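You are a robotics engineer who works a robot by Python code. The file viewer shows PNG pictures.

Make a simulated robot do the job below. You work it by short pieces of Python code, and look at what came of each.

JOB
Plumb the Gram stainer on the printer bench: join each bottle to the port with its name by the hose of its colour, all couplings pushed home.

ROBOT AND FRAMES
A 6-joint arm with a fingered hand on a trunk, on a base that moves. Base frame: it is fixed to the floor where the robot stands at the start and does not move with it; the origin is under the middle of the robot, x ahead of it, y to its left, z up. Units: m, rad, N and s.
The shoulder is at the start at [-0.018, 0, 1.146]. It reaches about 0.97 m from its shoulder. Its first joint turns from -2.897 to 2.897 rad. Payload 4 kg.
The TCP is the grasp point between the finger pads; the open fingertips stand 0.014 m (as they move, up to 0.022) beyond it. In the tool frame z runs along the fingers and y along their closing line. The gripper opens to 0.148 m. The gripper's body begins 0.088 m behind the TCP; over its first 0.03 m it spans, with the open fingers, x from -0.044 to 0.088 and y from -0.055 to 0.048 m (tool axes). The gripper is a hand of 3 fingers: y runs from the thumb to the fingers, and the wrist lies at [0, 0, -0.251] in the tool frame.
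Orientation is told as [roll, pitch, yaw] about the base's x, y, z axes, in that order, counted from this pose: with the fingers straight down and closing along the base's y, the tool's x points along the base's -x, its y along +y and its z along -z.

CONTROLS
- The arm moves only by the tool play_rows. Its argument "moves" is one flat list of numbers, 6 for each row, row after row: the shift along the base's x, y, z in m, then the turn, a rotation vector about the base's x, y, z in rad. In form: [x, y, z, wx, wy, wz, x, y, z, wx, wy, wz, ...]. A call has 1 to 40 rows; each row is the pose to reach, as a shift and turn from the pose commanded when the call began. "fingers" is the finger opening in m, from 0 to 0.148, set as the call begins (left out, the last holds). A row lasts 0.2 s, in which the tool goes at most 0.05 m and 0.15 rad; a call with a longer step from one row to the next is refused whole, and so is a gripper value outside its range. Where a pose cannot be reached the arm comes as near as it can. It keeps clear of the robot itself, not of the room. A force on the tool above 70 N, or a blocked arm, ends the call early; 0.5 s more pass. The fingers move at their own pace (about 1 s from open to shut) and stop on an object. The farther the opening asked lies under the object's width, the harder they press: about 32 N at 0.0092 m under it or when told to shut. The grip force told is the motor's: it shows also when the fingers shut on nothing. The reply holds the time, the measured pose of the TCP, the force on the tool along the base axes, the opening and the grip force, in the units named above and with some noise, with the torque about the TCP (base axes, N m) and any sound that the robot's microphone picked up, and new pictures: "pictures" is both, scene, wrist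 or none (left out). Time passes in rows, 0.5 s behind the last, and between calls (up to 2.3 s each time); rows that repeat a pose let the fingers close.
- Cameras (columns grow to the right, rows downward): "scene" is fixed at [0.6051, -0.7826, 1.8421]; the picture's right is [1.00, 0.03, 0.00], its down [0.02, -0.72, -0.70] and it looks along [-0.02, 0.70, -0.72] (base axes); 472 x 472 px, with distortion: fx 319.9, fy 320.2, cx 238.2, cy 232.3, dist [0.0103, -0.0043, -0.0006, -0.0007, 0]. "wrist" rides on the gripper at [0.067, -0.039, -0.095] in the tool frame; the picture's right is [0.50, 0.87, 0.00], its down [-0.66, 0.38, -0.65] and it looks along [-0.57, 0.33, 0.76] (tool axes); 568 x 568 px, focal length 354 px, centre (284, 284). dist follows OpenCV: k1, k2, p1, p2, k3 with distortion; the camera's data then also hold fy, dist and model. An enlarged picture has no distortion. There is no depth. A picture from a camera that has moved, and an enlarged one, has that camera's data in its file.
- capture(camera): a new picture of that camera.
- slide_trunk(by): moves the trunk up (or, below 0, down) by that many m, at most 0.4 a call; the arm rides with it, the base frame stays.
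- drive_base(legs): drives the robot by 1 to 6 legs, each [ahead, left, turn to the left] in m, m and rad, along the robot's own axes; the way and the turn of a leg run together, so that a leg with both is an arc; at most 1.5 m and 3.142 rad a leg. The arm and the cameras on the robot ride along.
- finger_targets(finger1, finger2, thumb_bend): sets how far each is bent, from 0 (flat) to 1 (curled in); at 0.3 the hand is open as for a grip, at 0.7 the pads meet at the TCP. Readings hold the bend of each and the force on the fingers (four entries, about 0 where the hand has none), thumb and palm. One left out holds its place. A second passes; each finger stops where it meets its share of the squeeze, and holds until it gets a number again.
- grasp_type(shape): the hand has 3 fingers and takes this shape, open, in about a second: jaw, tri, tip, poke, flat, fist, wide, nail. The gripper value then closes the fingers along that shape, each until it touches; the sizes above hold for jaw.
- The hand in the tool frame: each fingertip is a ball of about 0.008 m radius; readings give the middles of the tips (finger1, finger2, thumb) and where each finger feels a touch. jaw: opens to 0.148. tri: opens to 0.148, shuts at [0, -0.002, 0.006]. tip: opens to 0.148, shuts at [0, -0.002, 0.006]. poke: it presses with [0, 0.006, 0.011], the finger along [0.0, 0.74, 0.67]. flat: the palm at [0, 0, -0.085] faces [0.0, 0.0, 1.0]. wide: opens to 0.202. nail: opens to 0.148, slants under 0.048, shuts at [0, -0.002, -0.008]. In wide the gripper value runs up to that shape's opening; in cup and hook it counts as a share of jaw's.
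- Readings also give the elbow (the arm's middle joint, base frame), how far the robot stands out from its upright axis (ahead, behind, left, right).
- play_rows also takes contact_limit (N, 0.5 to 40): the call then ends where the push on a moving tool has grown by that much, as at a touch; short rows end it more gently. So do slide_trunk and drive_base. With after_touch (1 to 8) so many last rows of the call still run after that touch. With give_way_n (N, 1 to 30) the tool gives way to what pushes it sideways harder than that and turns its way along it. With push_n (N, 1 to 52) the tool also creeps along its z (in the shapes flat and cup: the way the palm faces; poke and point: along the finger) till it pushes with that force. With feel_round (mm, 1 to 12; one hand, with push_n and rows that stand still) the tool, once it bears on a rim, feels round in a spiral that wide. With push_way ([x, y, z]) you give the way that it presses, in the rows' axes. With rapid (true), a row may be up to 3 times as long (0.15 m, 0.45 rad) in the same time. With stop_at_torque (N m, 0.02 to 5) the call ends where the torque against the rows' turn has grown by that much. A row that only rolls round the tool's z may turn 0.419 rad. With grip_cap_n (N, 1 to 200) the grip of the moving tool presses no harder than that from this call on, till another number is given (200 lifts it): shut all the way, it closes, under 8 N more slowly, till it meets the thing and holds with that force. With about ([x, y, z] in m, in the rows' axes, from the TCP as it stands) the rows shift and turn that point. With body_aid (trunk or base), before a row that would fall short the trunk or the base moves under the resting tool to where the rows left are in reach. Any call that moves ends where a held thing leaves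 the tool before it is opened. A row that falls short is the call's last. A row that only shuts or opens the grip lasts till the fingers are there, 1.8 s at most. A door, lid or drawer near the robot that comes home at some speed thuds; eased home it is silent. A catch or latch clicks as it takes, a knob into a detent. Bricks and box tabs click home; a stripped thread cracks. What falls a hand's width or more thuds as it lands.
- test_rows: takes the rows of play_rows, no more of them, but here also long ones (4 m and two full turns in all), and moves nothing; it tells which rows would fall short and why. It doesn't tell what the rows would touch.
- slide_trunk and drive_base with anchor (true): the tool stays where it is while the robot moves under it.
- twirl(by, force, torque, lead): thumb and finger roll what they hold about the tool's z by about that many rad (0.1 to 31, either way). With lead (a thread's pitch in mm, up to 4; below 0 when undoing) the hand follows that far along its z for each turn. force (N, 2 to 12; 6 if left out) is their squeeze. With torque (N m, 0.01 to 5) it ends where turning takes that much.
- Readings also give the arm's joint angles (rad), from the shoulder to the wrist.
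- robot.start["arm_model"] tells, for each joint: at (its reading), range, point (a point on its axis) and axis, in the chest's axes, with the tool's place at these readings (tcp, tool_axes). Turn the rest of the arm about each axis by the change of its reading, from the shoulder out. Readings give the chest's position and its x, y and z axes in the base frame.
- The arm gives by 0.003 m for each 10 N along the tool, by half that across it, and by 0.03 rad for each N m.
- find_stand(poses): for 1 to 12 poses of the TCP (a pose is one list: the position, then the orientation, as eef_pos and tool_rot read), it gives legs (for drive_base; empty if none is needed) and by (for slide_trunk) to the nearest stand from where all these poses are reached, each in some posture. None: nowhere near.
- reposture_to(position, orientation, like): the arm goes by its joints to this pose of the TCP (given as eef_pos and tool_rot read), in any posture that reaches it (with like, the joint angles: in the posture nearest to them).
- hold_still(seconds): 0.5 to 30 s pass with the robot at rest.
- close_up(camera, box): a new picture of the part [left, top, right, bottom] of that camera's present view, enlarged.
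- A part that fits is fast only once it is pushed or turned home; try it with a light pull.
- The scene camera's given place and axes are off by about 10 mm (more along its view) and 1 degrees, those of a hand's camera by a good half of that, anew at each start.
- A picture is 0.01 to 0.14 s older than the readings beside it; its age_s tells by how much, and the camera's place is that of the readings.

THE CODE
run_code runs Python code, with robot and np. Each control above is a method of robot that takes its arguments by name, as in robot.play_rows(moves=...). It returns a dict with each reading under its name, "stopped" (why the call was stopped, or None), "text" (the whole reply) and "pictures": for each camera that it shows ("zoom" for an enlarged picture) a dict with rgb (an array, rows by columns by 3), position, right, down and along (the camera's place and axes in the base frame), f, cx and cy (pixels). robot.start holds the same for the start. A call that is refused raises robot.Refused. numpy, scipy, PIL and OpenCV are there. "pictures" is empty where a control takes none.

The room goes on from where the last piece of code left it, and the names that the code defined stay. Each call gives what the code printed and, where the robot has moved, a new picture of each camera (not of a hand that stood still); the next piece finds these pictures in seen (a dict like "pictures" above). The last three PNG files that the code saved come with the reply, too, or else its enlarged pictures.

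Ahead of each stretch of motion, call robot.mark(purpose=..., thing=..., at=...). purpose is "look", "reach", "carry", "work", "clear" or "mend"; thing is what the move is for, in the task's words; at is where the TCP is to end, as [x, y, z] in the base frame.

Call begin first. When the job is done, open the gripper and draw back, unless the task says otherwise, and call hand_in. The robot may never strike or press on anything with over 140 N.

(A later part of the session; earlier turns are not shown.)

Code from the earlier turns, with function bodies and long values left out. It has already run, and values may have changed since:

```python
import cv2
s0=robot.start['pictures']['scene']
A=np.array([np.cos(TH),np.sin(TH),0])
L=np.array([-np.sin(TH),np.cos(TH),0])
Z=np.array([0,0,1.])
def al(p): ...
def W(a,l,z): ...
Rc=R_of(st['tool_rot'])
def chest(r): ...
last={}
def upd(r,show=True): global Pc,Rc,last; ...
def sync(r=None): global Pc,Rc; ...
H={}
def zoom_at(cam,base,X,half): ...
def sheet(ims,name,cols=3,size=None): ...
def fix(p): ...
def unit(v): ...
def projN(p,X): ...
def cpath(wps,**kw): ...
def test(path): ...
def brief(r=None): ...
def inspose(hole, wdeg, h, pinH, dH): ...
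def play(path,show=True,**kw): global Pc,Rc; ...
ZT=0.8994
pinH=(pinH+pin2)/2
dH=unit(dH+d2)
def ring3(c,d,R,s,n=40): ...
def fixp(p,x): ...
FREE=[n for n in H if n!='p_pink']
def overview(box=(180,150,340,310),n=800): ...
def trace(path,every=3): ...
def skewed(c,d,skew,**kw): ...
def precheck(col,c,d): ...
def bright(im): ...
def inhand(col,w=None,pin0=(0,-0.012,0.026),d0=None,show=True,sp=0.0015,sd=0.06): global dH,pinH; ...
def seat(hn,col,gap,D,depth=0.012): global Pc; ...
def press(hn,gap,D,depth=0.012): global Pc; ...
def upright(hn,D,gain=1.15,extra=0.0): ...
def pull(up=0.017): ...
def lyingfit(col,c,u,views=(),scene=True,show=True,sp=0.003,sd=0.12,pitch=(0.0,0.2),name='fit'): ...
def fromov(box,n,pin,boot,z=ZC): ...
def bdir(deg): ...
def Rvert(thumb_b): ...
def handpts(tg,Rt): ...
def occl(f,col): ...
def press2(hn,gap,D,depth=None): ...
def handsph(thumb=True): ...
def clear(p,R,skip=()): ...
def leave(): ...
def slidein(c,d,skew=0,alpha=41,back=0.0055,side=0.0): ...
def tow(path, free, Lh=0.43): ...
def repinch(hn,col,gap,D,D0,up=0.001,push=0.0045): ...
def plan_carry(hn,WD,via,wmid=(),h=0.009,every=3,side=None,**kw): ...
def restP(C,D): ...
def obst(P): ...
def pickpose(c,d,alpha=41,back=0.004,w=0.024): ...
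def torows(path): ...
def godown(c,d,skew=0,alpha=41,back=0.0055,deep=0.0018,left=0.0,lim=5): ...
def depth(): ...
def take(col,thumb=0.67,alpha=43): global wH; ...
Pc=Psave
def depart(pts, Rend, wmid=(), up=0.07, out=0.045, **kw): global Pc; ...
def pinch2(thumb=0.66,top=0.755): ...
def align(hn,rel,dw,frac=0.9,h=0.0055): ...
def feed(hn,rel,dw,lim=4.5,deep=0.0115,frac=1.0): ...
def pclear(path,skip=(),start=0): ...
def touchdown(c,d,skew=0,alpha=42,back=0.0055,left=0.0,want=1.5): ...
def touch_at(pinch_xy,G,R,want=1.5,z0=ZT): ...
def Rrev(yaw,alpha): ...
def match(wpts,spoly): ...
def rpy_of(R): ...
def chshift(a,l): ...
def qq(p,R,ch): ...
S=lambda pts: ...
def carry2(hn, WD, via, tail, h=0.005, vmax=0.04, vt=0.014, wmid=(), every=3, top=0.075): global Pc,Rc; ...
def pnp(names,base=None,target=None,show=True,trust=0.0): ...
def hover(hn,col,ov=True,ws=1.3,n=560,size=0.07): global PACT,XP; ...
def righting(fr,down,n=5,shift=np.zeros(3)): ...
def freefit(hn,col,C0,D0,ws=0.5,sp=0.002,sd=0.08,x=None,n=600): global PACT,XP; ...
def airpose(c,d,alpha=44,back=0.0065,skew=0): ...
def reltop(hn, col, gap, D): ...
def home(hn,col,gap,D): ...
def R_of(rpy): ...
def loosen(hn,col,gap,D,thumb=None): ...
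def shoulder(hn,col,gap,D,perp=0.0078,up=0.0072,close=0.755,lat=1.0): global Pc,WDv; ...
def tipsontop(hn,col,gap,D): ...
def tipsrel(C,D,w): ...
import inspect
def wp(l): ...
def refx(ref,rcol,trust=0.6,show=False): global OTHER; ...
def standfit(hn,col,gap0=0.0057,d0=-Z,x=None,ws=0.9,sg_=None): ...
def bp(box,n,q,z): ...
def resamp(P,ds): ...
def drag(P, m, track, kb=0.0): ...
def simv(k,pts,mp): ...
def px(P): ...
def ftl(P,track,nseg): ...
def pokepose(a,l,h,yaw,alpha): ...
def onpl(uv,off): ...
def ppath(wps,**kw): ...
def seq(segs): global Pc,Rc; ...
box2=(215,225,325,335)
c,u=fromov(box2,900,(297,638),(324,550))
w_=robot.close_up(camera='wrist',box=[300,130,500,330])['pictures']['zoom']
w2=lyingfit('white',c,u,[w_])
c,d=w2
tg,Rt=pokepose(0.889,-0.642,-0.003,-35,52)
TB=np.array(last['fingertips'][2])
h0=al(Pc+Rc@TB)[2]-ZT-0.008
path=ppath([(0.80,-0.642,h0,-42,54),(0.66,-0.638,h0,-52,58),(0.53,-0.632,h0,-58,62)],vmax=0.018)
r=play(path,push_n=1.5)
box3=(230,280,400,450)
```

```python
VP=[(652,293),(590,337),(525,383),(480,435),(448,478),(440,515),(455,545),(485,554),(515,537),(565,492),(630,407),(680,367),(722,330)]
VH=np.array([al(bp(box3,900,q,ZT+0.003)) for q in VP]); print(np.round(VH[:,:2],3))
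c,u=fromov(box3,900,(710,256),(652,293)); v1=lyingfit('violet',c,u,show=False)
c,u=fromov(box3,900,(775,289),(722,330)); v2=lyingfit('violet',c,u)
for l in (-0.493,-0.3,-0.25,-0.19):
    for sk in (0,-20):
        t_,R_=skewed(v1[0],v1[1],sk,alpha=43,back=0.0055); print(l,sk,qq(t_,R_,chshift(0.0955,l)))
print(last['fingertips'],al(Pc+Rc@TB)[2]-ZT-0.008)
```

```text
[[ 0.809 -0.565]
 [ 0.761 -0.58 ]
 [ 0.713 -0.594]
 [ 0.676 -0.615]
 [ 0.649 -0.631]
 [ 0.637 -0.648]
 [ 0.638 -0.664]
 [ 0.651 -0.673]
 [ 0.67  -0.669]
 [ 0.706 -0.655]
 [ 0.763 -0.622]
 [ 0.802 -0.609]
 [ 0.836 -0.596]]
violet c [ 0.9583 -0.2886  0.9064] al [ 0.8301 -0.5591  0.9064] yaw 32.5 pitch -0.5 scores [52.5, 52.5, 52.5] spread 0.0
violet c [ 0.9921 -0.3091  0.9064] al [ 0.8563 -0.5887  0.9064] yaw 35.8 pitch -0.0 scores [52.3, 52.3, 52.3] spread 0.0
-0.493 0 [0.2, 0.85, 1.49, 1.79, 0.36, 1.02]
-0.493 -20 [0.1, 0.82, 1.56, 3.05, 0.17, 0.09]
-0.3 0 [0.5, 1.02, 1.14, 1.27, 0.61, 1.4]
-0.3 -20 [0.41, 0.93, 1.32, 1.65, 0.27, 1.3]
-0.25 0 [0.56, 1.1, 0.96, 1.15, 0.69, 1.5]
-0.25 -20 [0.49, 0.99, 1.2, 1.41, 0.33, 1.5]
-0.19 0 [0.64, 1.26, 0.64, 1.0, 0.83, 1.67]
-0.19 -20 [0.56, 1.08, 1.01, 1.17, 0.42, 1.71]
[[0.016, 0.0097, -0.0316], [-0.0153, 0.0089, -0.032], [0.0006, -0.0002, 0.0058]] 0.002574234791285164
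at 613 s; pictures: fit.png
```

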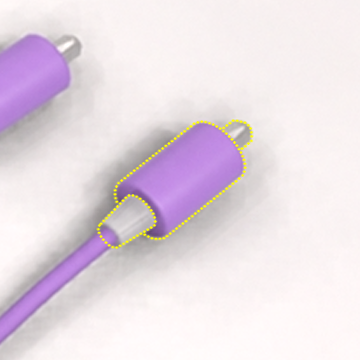

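```python
c,d=w2; tgW,RtW=skewed(c,d,18,alpha=43,back=0.0055)
dl=0.302
pre=tgW-L*dl+Z*0.13-A*0.01
print(qq(pre,RtW,chest(last)))
path=cpath([(Pc+Z*0.05,Rc),(pre,RtW)],vmax=0.04); trace(path,2); test(path); pclear(path,start=2)
b_=last['robot x, y, heading']; print(al(np.array([b_[0],b_[1],0])),np.degrees(b_[2]))
sheet([overview(box3,300)],'ov',1,300)
```

```text
[-0.04, 0.48, 1.79, -0.88, 1.24, -0.78]
0 [ 0.532 -0.631  0.933] wr [ 0.47 -0.53  1.15] [ 0.09  0.4   2.21 -1.32  0.4  -0.97] 
2 [ 0.534 -0.638  0.98 ] wr [ 0.49 -0.5   1.19] [ 0.03  0.36  2.13 -1.08  0.65 -1.01] 
4 [ 0.537 -0.645  1.01 ] wr [ 0.53 -0.48  1.2 ] [-0.02  0.38  2.01 -0.98  0.88 -0.93] 
6 [ 0.539 -0.652  1.036] wr [ 0.56 -0.47  1.21] [-0.04  0.43  1.88 -0.91  1.11 -0.84] 
8 [ 0.54  -0.656  1.05 ] wr [ 0.59 -0.47  1.22] [-0.04  0.48  1.79 -0.88  1.24 -0.78] 
9 rows: every row is in reach
least room [((239, 'b_yellow', [0.0, 0.0, -0.25]), 8), ((241, 'b_yellow', [0.0, 0.0, -0.25]), 7), ((246, 'b_yellow', [0.0, 0.0, -0.25]), 6)]
[ 0.0955 -0.4928  0.    ] 17.188733853924695
at 613 s; pictures: scene, wrist, ov.png
```

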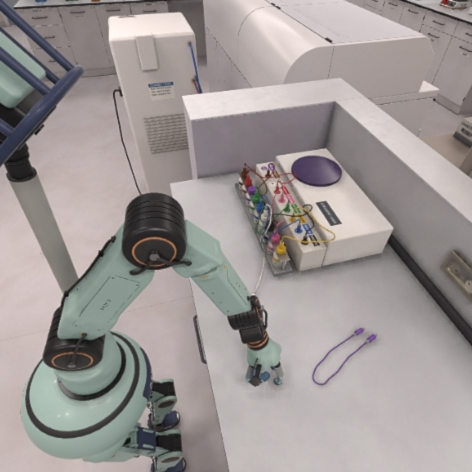

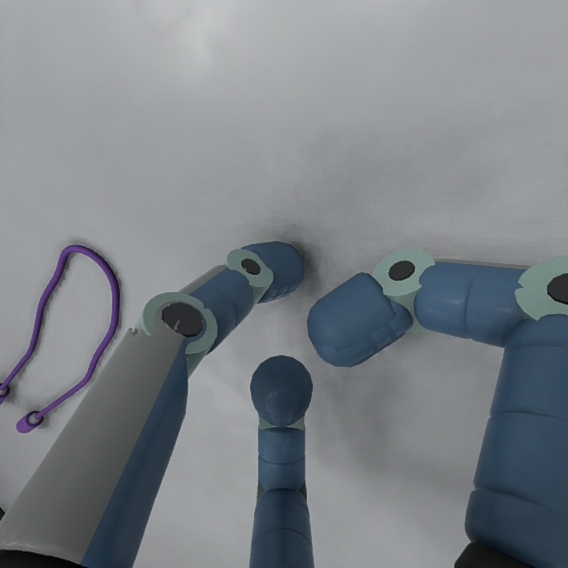

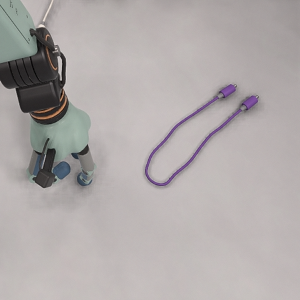

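```python
pre=tgW-L*dl+Z*0.15-A*0.025
path=cpath([(Pc+Z*0.05,Rc),(pre,RtW)],vmax=0.04)
robot.mark(purpose='clear',thing='violet hose',at=[float(v) for v in pre])
r=play(path,show=False)
r=upd(robot.grasp_type(shape='jaw'),False)
robot.mark(purpose='reach',thing='free coupling of the white hose',at=[float(v) for v in pre+L*dl])
r=upd(robot.drive_base(legs=[[0.0,dl,0.0]])); sync()
b_=last['robot x, y, heading']; print(al(np.array([b_[0],b_[1],0])),np.degrees(b_[2]),last['shape'],last['width'])
sheet([overview((190,170,390,370),800)],'ov',1,800)
```

```text
t 618.8 stop None pos [ 0.605  -0.1803  1.0693] al [ 0.5246 -0.3511  1.0693] rpy [-0.853, 0.001, 0.06] F [0.1, 0.2, 0.4] w 0.1466 gf 0.1
[ 0.0985 -0.1878  0.    ] 17.647100090029355 jaw 0.1466
at 619 s; pictures: scene, wrist, ov.png
```

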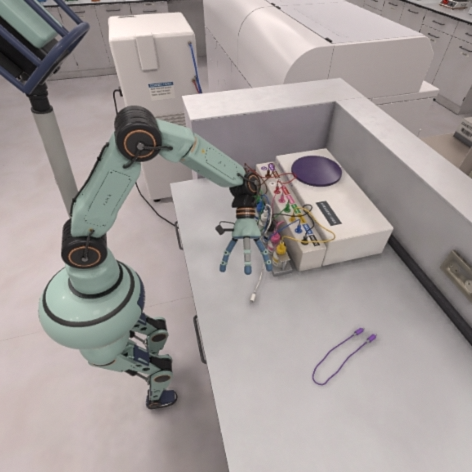

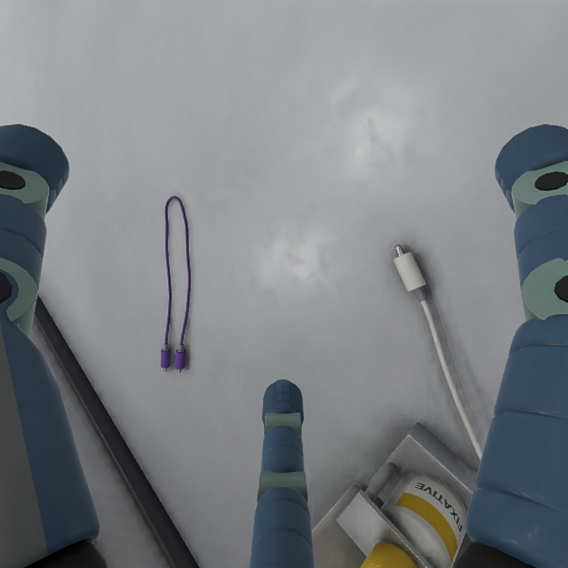

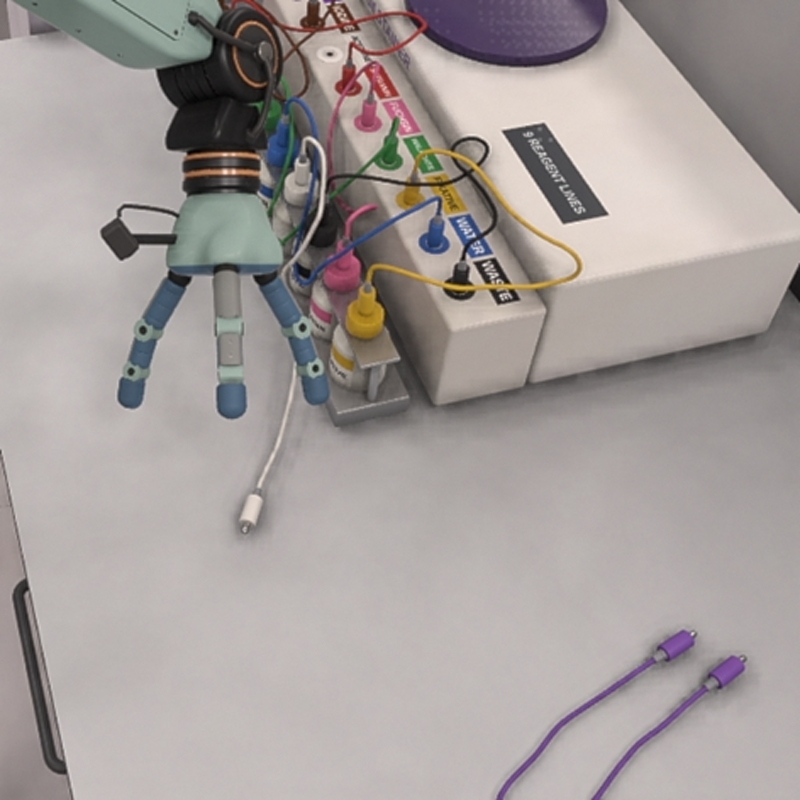

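```python
c,d=w2; col='white'; hn='p_white'; SK=18
tg,Rt=skewed(c,d,SK,alpha=43,back=0.0055)
path=cpath([(tg+Z*0.07-A*0.008,Rt),(tg+Z*0.018,Rt)],vmax=0.024); test(path); pclear(path)
robot.mark(purpose='reach',thing='free coupling of the white hose',at=[float(v) for v in tg])
r=play(path,fingers=0.024); OTHER=[]
C,D=precheck(col,c,d)
```

```text
7 rows: every row is in reach
least room [((33, 'base', [-0.06, 0.03, -0.04]), 6), ((38, 'base', [-0.06, 0.03, -0.04]), 5), ((44, 'plate', [-0.05, 0.03, -0.06]), 4)]
t 620.8 stop None pos [ 0.6298 -0.1742  0.9398] al [ 0.5501 -0.3526  0.9398] rpy [-0.857, 0.002, 0.059] F [0.4, 0.0, 0.2] w 0.0348 gf 1.7
white c [ 0.6285 -0.1794  0.9059] al [ 0.5473 -0.3572  0.9059] yaw -104.8 pitch 0.1 scores [67.8, 67.7, 67.7] spread 0.0
at 621 s; pictures: scene, wrist, fit.png
```

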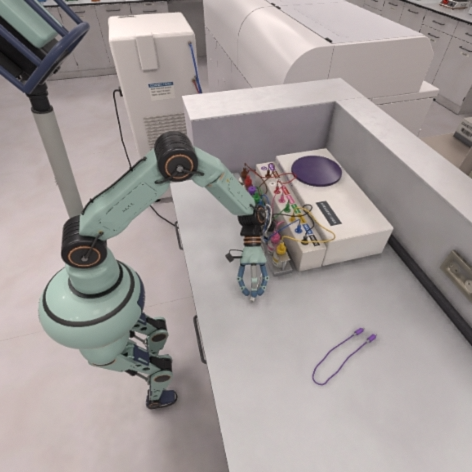

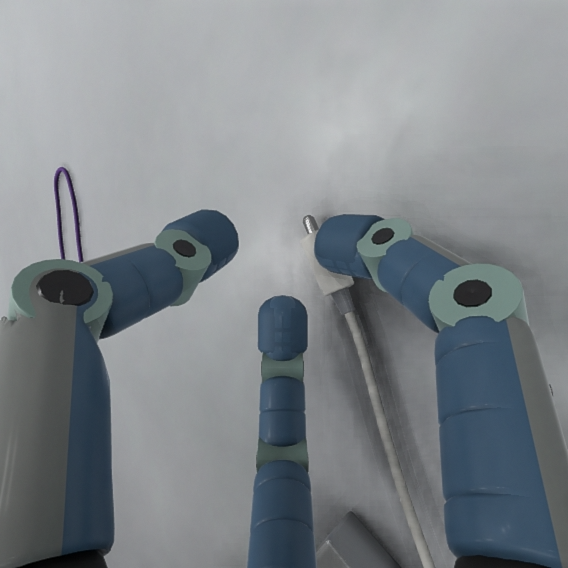

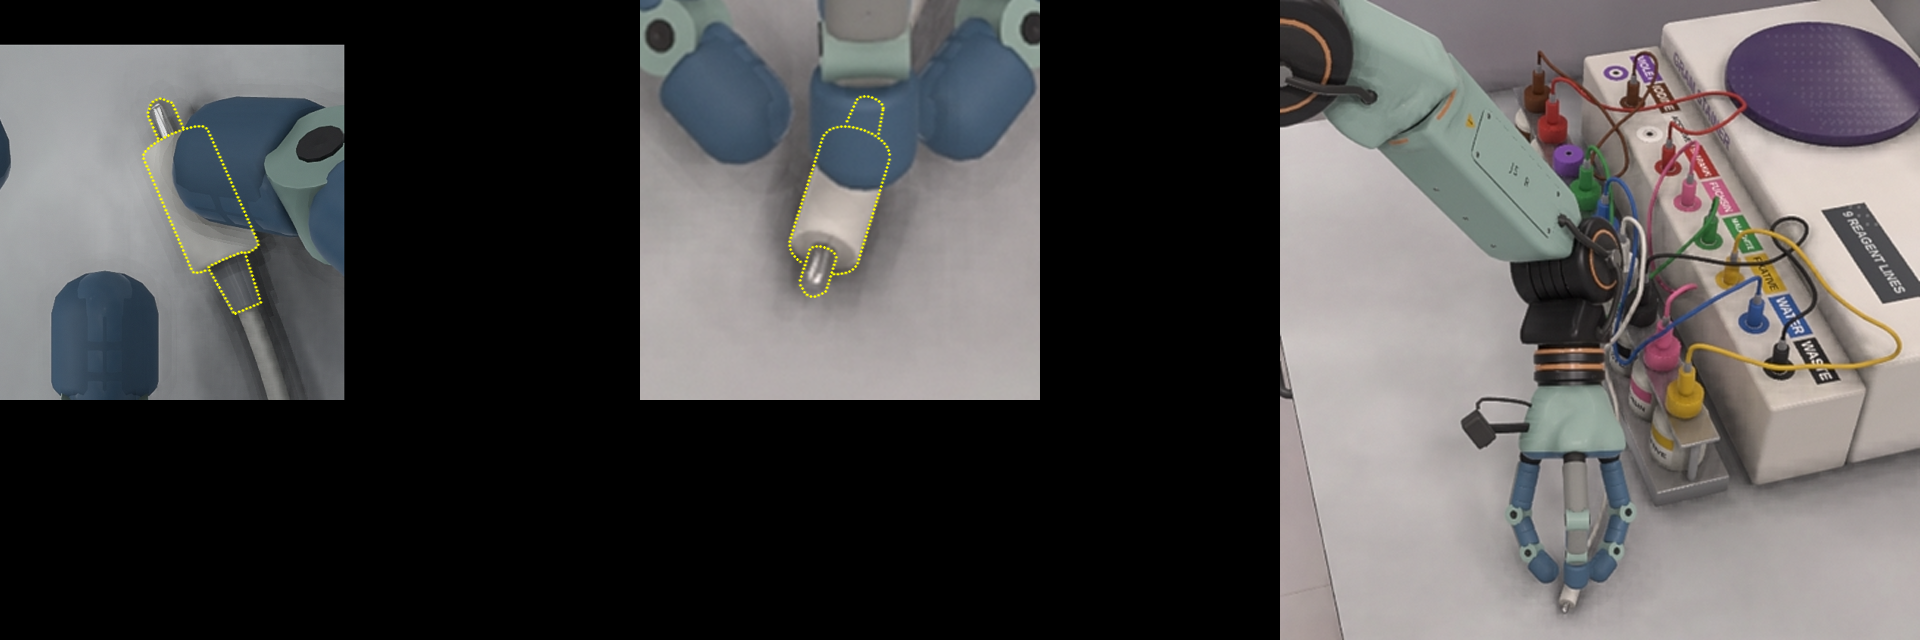

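```python
ok=touchdown(C,D,SK,43); print(ok,last['width'],last['fingertips'])
if ok: print(take(col,thumb=0.67,alpha=43))
```

```text
cmd-cam [ 1.1 -1.2 -0.3] cmd-eef [ 0.6 -1.2 -1.6]
down by [  1.3  -0.2 -22.3]
t 622.8 stop stopped in row 6: the force on the tool changed by as much as was asked; the commanded pose now lies on the row's line, as far along as the tool got pos [ 0.6305 -0.1749  0.9171] al [ 0.5506 -0.3535  0.9171] rpy [-0.819, 0.003, 0.06] F [0.4, 0.6, 2.2] w 0.0235 gf 0.1
 ff [1.7, 1.0, 0.0, 0.1, 0.0, 0.0] left [ 1.2 -0.7 -1.2]
True 0.0235 [[0.0174, 0.009, 0.0062], [-0.0174, 0.0089, 0.0054], [0.0001, -0.0195, 0.0056]]
step 1 [2.4, 3.0] [0.014, -0.0144]
t 625.0 stop None pos [ 0.63   -0.1752  0.9182] al [ 0.55   -0.3537  0.9182] rpy [-0.819, 0.003, 0.06] F [0.8, -0.3, -0.1] w 0.0068 gf 5.4
 bend [0.67, 0.68, 0.67] ff [5.9, 5.7, 0.1, 0.0, 0.1, 0.1] tq [0.01, -0.02, 0.01] 
 tips(grip) [[0.0128, 0.0037, 0.0066], [-0.0125, 0.0043, 0.0058], [0.0007, -0.0143, 0.0061]]
 touch(grip) [[0.0082, 0.0043, 0.0074], [-0.0058, 0.0063, 0.0061], None]
  ['mean force: [-0.02, -0.11, 0.73]']
in hand: pin [ 0.0041 -0.0129  0.0262] d [ 0.1255 -0.6963  0.7067] alpha 44.6 scores [44.1, 44.1, 44.1] spread 0.1
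tips above the axis (mm) [2.  2.1] from the rear [8.6 4.5]
True
at 625 s; pictures: scene, wrist, fit.png
```

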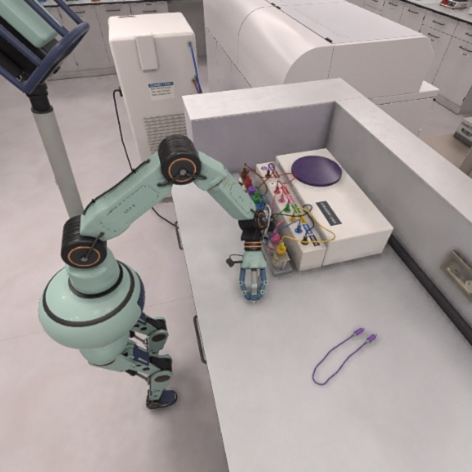

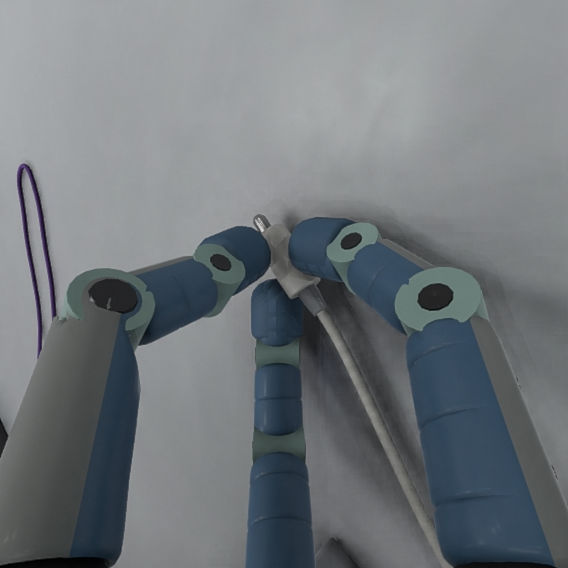

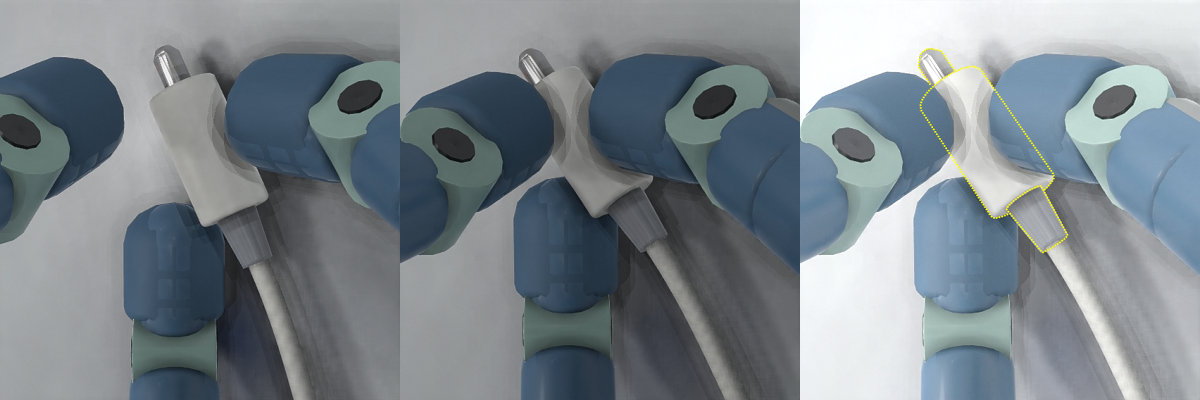

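```python
WD=-22
tg,Rt,path=plan_carry(hn,WD,[W(0.53,-0.30,1.10),W(0.56,-0.16,1.24),W(0.66,-0.04,1.28),W(0.75,0.06,1.22)],h=0.075,vmax=0.04); test(path); pclear(path,start=1)
sheet([overview((220,140,320,240),800)],'ov',1,800)
```

```text
goal [-0.62  0.73  1.08 -0.91  1.05  1.35]
0 [ 0.551 -0.354  0.921] wr [ 0.59 -0.18  1.09] [-0.02  0.73  1.76 -0.94  1.07 -0.61] 
3 [ 0.544 -0.337  1.011] wr [ 0.56 -0.16  1.19] [-0.05  0.48  1.89 -0.94  1.06 -0.54] 
6 [ 0.537 -0.282  1.111] wr [ 0.5  -0.11  1.29] [-0.18  0.18  2.01 -0.93  1.06 -0.34] 
9 [ 0.552 -0.204  1.194] wr [ 0.45 -0.06  1.38] [-0.35  0.    1.98 -0.93  1.06 -0.09] 
12 [ 0.589 -0.128  1.248] wr [ 0.45 -0.01  1.42] [-0.48  0.01  1.83 -0.93  1.06  0.23] 
15 [ 0.644 -0.059  1.268] wr [0.49 0.04 1.44] [-0.54  0.15  1.61 -0.92  1.06  0.59] 
18 [0.713 0.019 1.244] wr [0.55 0.11 1.41] [-0.59  0.4   1.32 -0.92  1.05  0.95] 
21 [0.756 0.085 1.167] wr [0.59 0.17 1.34] [-0.62  0.65  1.1  -0.91  1.05  1.31] 
23 [0.757 0.09  1.121] wr [0.6  0.18 1.3 ] [-0.62  0.73  1.08 -0.91  1.05  1.35] 
24 rows: every row is in reach
least room [((33, 'base', [-0.06, 0.03, -0.04]), 1), ((41, 'plate', [-0.06, 0.03, -0.04]), 2), ((58, 'plate', [-0.06, 0.03, -0.04]), 3)]
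at 625 s; pictures: scene, wrist, ov.png
```

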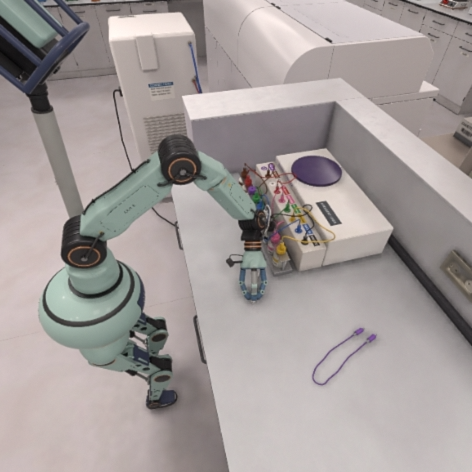

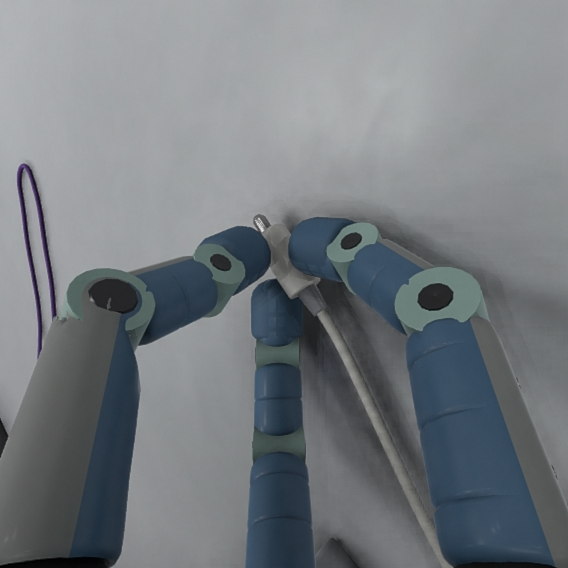

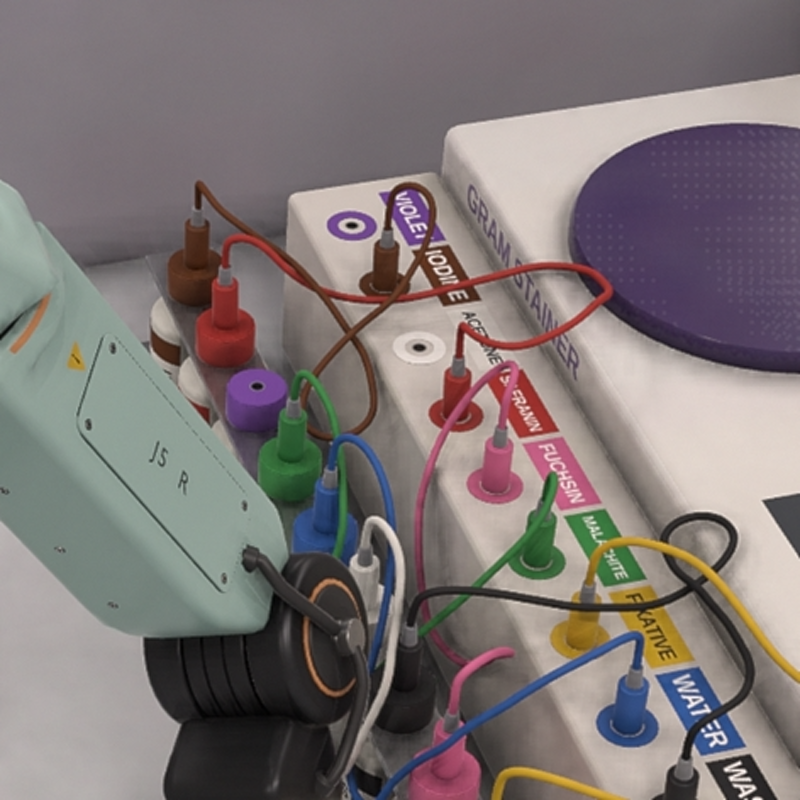

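```python
robot.mark(purpose='carry',thing='white hose coupling to the ACETONE port',at=[float(v) for v in tg])
r=play(path); brief()
im=inhand(col,pin0=pinH,d0=dH,show=False,sp=0.001); depth()
sheet([overview((220,130,340,250),900),cv2.resize(im,(600,600))],'ov',2,900)
```

```text
t 630.3 stop None pos [0.6978 0.3106 1.1213] al [0.7584 0.0904 1.1213] rpy [0.778, -0.116, -1.658] F [0.1, -0.5, -0.3] w 0.0068 gf 5.4
 bend [0.67, 0.68, 0.67] ff [5.5, 5.6, 0.0, 0.1, 0.0, 0.0] tq [0.02, 0.02, 0.01] 
 tips(grip) [[0.0138, 0.0036, 0.0066], [-0.0125, 0.0043, 0.0058], [0.0007, -0.0143, 0.0061]]
 touch(grip) [[0.0078, 0.0035, 0.008], [-0.0075, 0.0054, 0.0073], None]
in hand: pin [ 0.0031 -0.0139  0.0252] d [ 0.1091 -0.7608  0.6398] alpha 49.9 scores [43.9, 43.9, 43.9] spread 0.0
tips above the axis (mm) [3.  3.1] from the rear [8.8 4.9]
at 630 s; pictures: scene, wrist, ov.png
```

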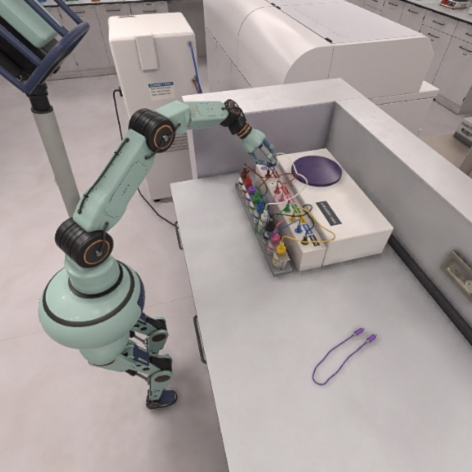

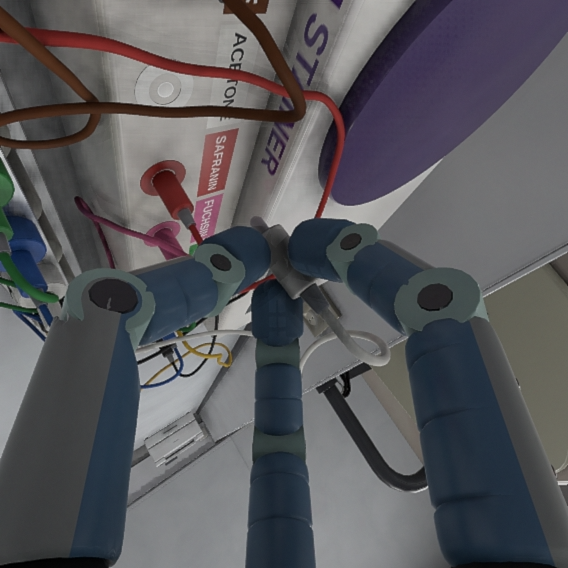

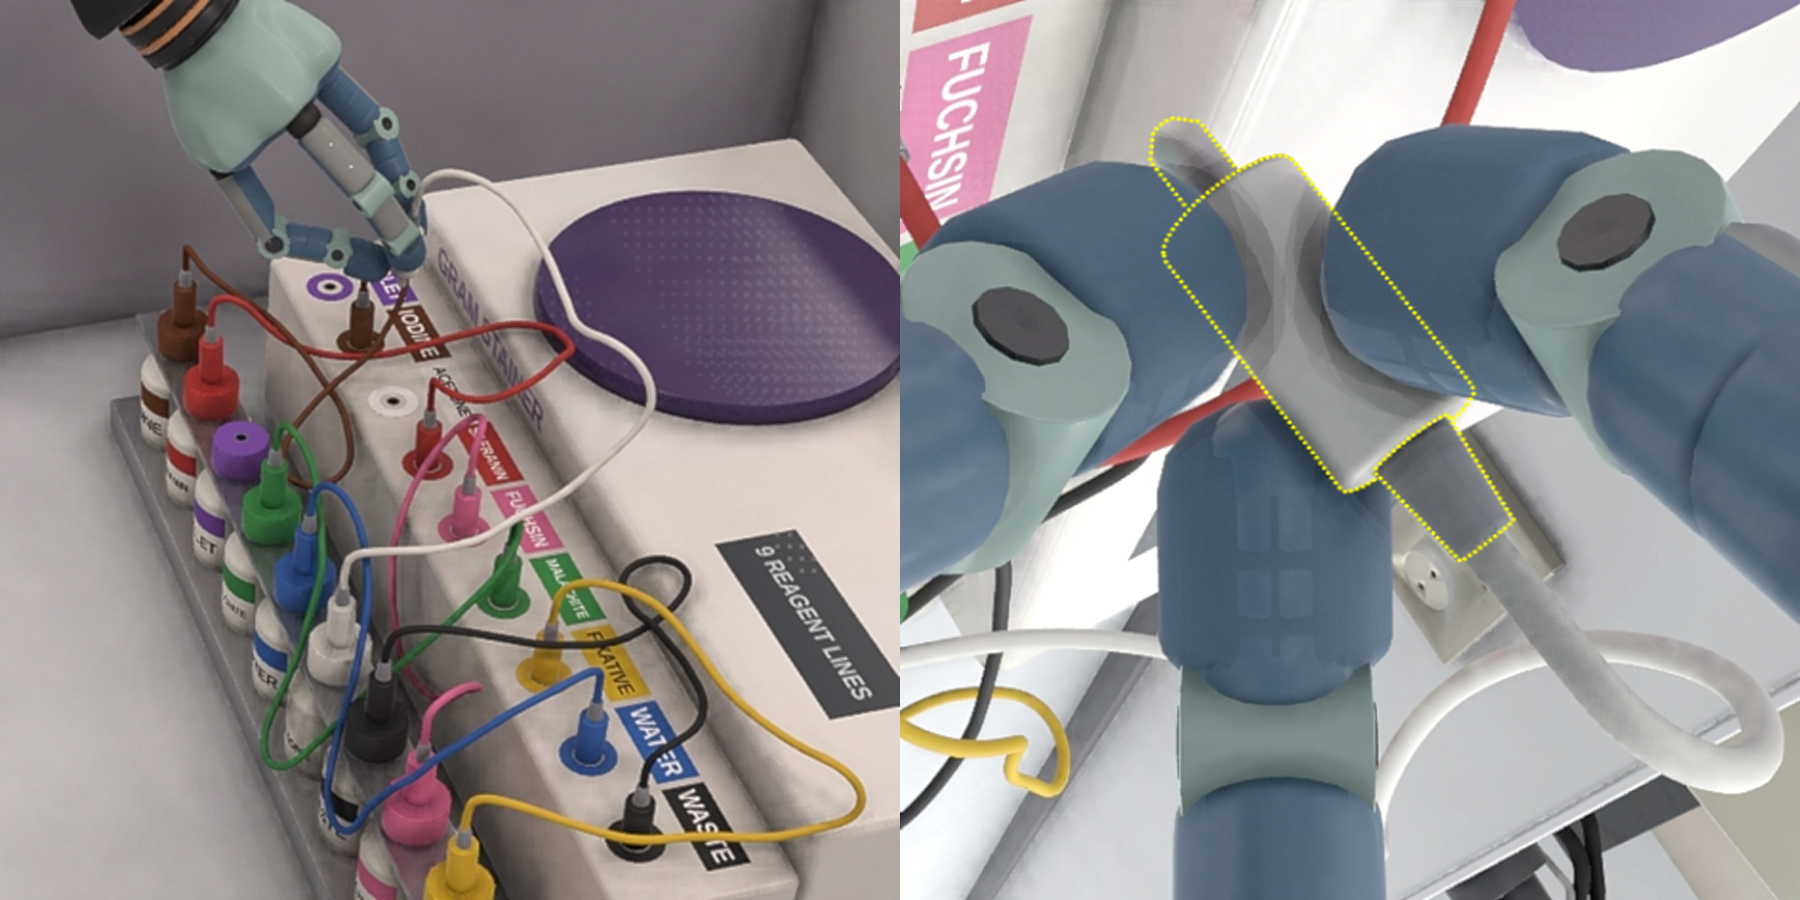

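```python
X=H[hn]; w=robot.capture(camera='wrist')['pictures']['wrist']
x=pnp(FREE,target=hn,trust=0.6); fw=fixp(w,x)
sz=zoom_at('scene',fix(s0),X+Z*0.025,32); fz=fix(sz); nz=sz['rgb'].shape[0]/900
im=cv2.resize(sz['rgb'],(900,900),interpolation=cv2.INTER_CUBIC)
imw=cv2.resize(w['rgb'][:400,:400],(900,900),interpolation=cv2.INTER_CUBIC)
for f,img,k in ((fz,im,1/nz),(fw,imw,900/400)):
    for p in projN(f,np.array([X+Z*h for h in np.arange(0,0.071,0.01)]))*k: cv2.circle(img,tuple(np.round(p).astype(int)),3,(255,0,255),-1)
sheet([im,imw],'ov',2,900)
```

```text
pnp [] prior [-1.  -0.6  0.4] shift [-1.  -0.6  0.4] res 0.0
at 630 s; pictures: ov.png
```

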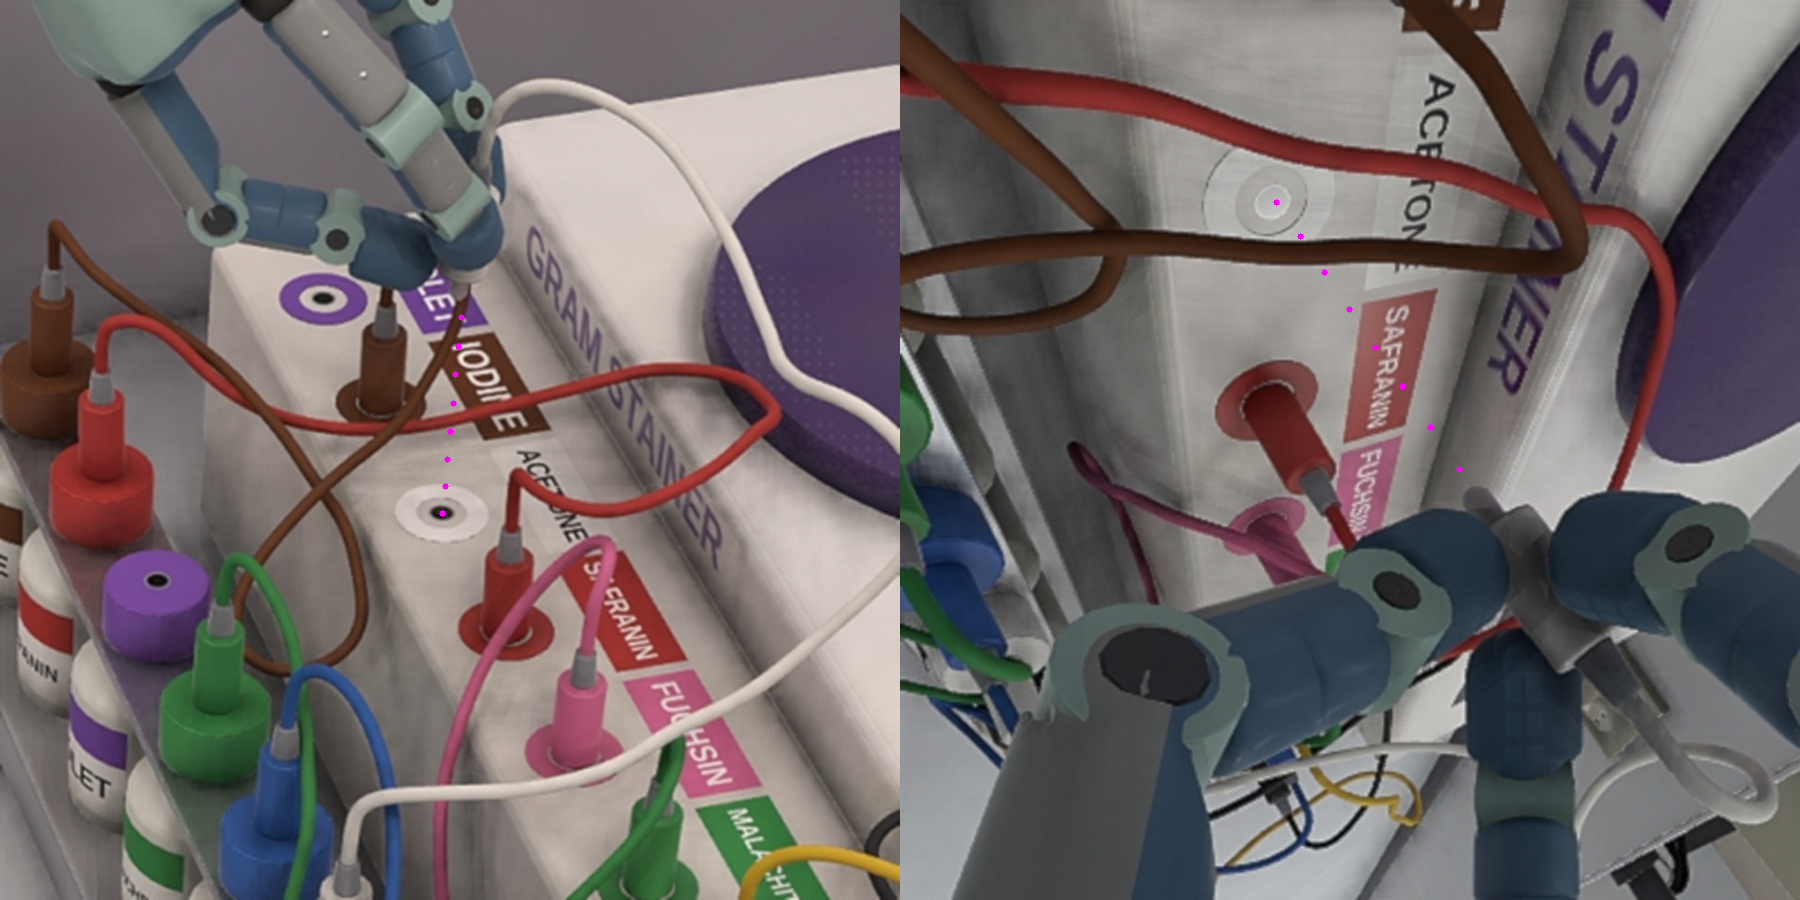

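```python
k=400/900
print('hole',al(X))
print('brown'); match(wp([(1570,255),(1500,260),(1400,255),(1300,252),(1200,245),(1110,240),(1000,247),(920,262)]),[(463,300),(452,345),(420,400),(380,440),(330,482),(280,530),(250,580),(238,630)])
print('brown2'); match(wp([(920,40),(1000,125),(1100,210),(1115,260)]),[(130,305),(200,360),(270,420),(320,485),(350,530),(362,600),(345,650)])
print('red'); match(wp([(1000,85),(1130,98),(1250,135),(1350,158),(1450,170),(1550,200),(1620,218)]),[(200,355),(240,395),(300,422),(380,430),(460,415),(550,392),(650,370),(720,372)])
tg,Rt=inspose(H[hn],WD,0.0,pinH,dH)
for i,t in enumerate(last['fingertips']):
    rr=unit([t[0],t[1]-0.0,0]) if i==2 else np.array([0.866*np.sign(t[0]),0.5,0])
    print(i,[np.round(al(tg+Rt@q),3).tolist() for q in (np.array(t),rr*0.033+[0,0,-0.008],rr*0.05+[0,0,-0.04])])
print(clear(tg,Rt))
sheet([im],'ov',1,200)
```

```text
hole [0.7659 0.087  1.0156]
brown
(297.77777777777777, 113.33333333333333) [0.782 0.118 1.072] 0.0047
(266.66666666666663, 115.55555555555554) [0.777 0.115 1.069] 0.0000
(222.2222222222222, 113.33333333333333) [0.769 0.106 1.055] 0.0000
(177.77777777777777, 112.0) [0.756 0.1   1.044] 0.0000
(133.33333333333331, 108.88888888888889) [0.743 0.096 1.035] 0.0000
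(93.33333333333333, 106.66666666666666) [0.731 0.094 1.027] 0.0000
(44.44444444444444, 109.77777777777777) [0.716 0.088 1.019] 0.0000
(8.88888888888889, 116.44444444444444) [0.705 0.08  1.01 ] 0.0000
brown2
(8.88888888888889, 17.77777777777778) [0.711 0.133 1.042] 0.0000
(44.44444444444444, 55.55555555555555) [0.717 0.122 1.039] 0.0000
(88.88888888888889, 93.33333333333333) [0.731 0.098 1.025] 0.0000
(95.55555555555556, 115.55555555555554) [0.732 0.087 1.025] 0.0000
red
(44.44444444444444, 37.77777777777778) [0.719 0.126 1.038] 0.0001
(102.22222222222221, 43.55555555555555) [0.736 0.119 1.031] 0.0001
(155.55555555555554, 60.0) [0.754 0.112 1.031] 0.0001
(200.0, 70.22222222222221) [0.77  0.108 1.034] 0.0000
(244.44444444444443, 75.55555555555556) [0.789 0.106 1.037] 0.0001
(288.88888888888886, 88.88888888888889) [0.811 0.101 1.043] 0.0001
(320.0, 96.88888888888889) [0.829 0.098 1.047] 0.0001
0 [[0.768, 0.1, 1.042], [0.772, 0.117, 1.06], [0.761, 0.141, 1.085]]
1 [[0.758, 0.076, 1.046], [0.751, 0.064, 1.066], [0.728, 0.061, 1.095]]
2 [[0.752, 0.092, 1.03], [0.731, 0.1, 1.025], [0.698, 0.115, 1.033]]
[(0, 'machine', [0.0, -0.03, 0.0]), (11, 'p_brown', [0.04, 0.02, -0.02]), (11, 'b_violet_cap', [0.0, -0.06, -0.04])]
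at 630 s; pictures: ov.png
```

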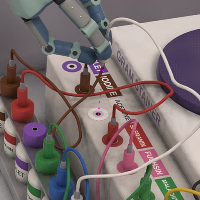

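```python
tg,Rt=inspose(H[hn],WD,0.007,pinH,dH)
path=cpath([(tg-L*0.014+Z*0.055,Rt),(tg-L*0.018+Z*0.025,Rt),(tg-L*0.018+Z*0.002,Rt),(tg-L*0.010,Rt),(tg,Rt)],vmax=0.013)
trace(path,1); test(path); pclear(path)
robot.mark(purpose='carry',thing='white hose coupling to the ACETONE port',at=[float(v) for v in tg])
r=play(path); brief()
OTHER=['brown','red']; MAN=[]
rel,dw=hover(hn,col); depth()
```

```text
0 [0.757 0.086 1.117] wr [0.6  0.17 1.29] [-0.62  0.71  1.13 -0.96  1.02  1.4 ] 
1 [0.756 0.08  1.108] wr [0.59 0.17 1.27] [-0.62  0.7   1.21 -1.04  0.97  1.49] 
2 [0.756 0.076 1.097] wr [0.59 0.16 1.26] [-0.62  0.7   1.26 -1.1   0.95  1.56] 
3 [0.756 0.074 1.086] wr [0.58 0.16 1.25] [-0.61  0.71  1.28 -1.12  0.93  1.59] 
4 [0.756 0.073 1.074] wr [0.58 0.16 1.23] [-0.61  0.72  1.29 -1.13  0.92  1.62] 
5 [0.756 0.073 1.063] wr [0.58 0.16 1.22] [-0.61  0.73  1.3  -1.15  0.91  1.64] 
6 [0.756 0.077 1.053] wr [0.58 0.17 1.21] [-0.62  0.75  1.29 -1.16  0.91  1.66] 
7 [0.756 0.087 1.052] wr [0.58 0.17 1.21] [-0.63  0.77  1.26 -1.15  0.92  1.65] 
8 [0.756 0.091 1.052] wr [0.58 0.18 1.21] [-0.63  0.78  1.25 -1.14  0.93  1.65] 
9 rows: every row is in reach
least room [((7, 'machine', [0.0, -0.03, 0.0]), 7), ((7, 'machine', [0.0, -0.03, 0.0]), 8), ((8, 'machine', [0.0, -0.03, 0.0]), 6)]
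t 632.8 stop None pos [0.6955 0.3104 1.0537] al [0.7562 0.0909 1.0537] rpy [0.869, -0.108, -1.658] F [0.0, 0.6, 0.5] w 0.0068 gf 5.8
 bend [0.67, 0.68, 0.67] ff [5.4, 5.6, 0.1, 0.0, 0.0, 0.0] tq [-0.02, 0.0, 0.01] 
 tips(grip) [[0.0138, 0.0036, 0.0066], [-0.0125, 0.0043, 0.0058], [0.0007, -0.0143, 0.0061]]
 touch(grip) [[0.007, 0.0054, 0.0076], [-0.0069, 0.0053, 0.0069], None]
in hand: pin [ 0.0028 -0.0134  0.0258] d [ 0.1164 -0.7605  0.6388] alpha 50.0 scores [39.9, 39.9, 39.9] spread 0.1
pnp [] prior [ 0.8 -0.3 -0.5] shift [ 0.8 -0.3 -0.5] res 0.0
wrist only: pin-hole mm [ 0.2 -0.1 10.1] lean [ 0.2 -0.6] actual-cmd [-0.5  0.2  0.3]
both views: pin-hole mm [-1.2  0.8 10.4] lean [ 0.3 -0.5] [57.3, 57.1]
tips above the axis (mm) [3.8 3.9] from the rear [9.  4.9]
at 633 s; pictures: scene, wrist, fit.png
```

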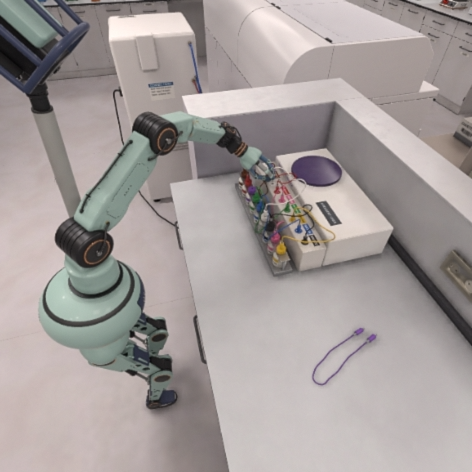

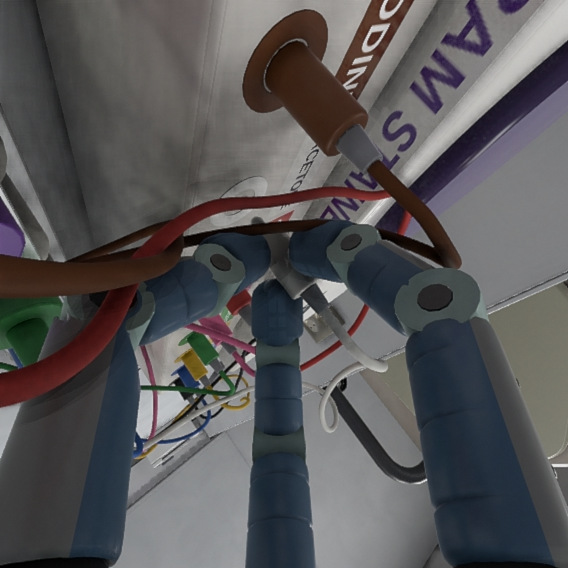

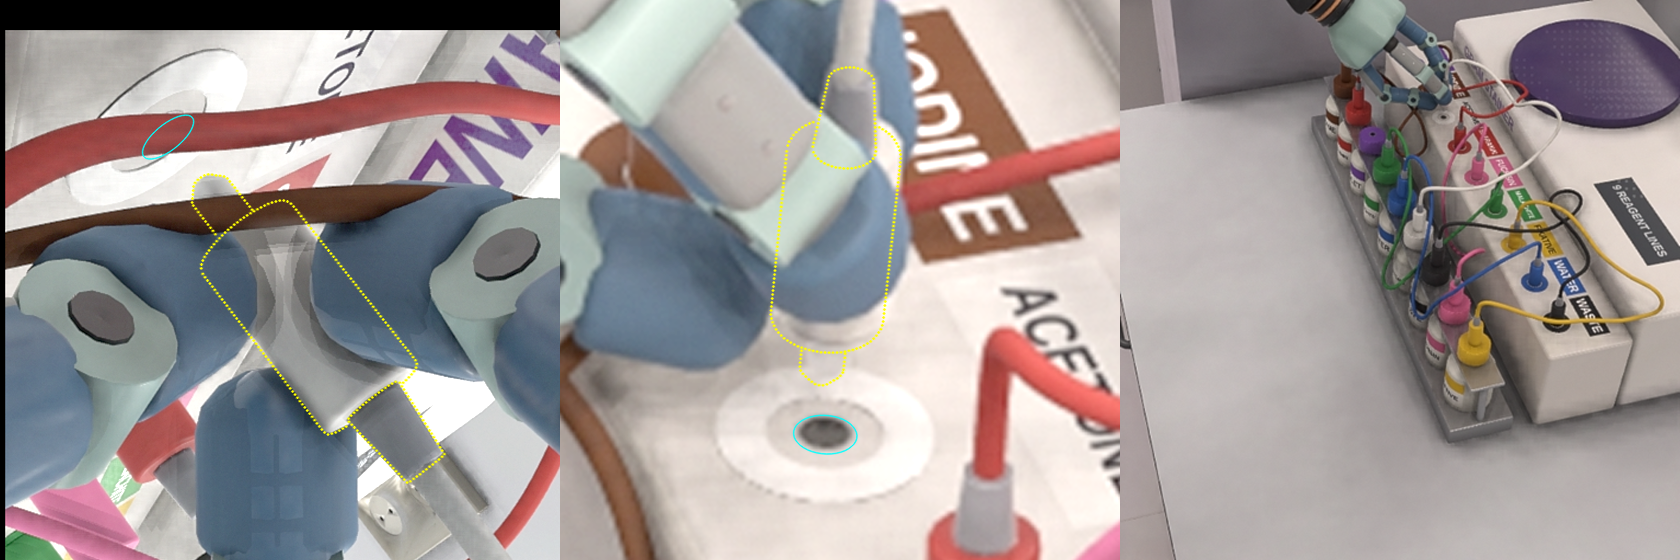

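```python
src=inspect.getsource(hover).replace("def hover(hn,col,ov=True","def hover2(hn,col,x=None,ov=True").replace("x=pnp(FREE,target=hn,trust=0.6); XP=x","x=refx(*REF) if x is None else x; XP=x")
exec(src)
REF=('p_brown','brown'); x=refx(*REF,show=True)
rel,dw=hover2(hn,col,x=x,ov=False,n=800)
wz=robot.close_up(camera='wrist',box=[170,150,330,310])['pictures']['zoom']; f=fixp(wz,x); im=bright(wz['rgb']).copy()
for rr in (0.004,0.007,0.0135): cv2.polylines(im,[np.round((projN(f,ring3(H[hn],Z,rr,0))-0.5)*16).astype(np.int32)],True,(0,255,255),1,cv2.LINE_AA,4)
sheet([im],'ring',1,900)
```

```text
ref p_brown shift [0.2 0.4 1.8] prior [ 0.8 -0.3 -0.5] [48.4, 48.4]
in hand: pin [ 0.0029 -0.0134  0.0258] d [ 0.1158 -0.7592  0.6405] alpha 49.8 scores [39.9, 39.9, 39.9] spread 0.0
wrist only: pin-hole mm [-0.4  0.7 12.4] lean [ 0.  -0.6] actual-cmd [-1.1  1.   2.6]
both views: pin-hole mm [-0.5  0.6 12.3] lean [-0.6 -0.1] [64.8, 64.7]
at 633 s; pictures: ref.png, fit.png, ring.png
```

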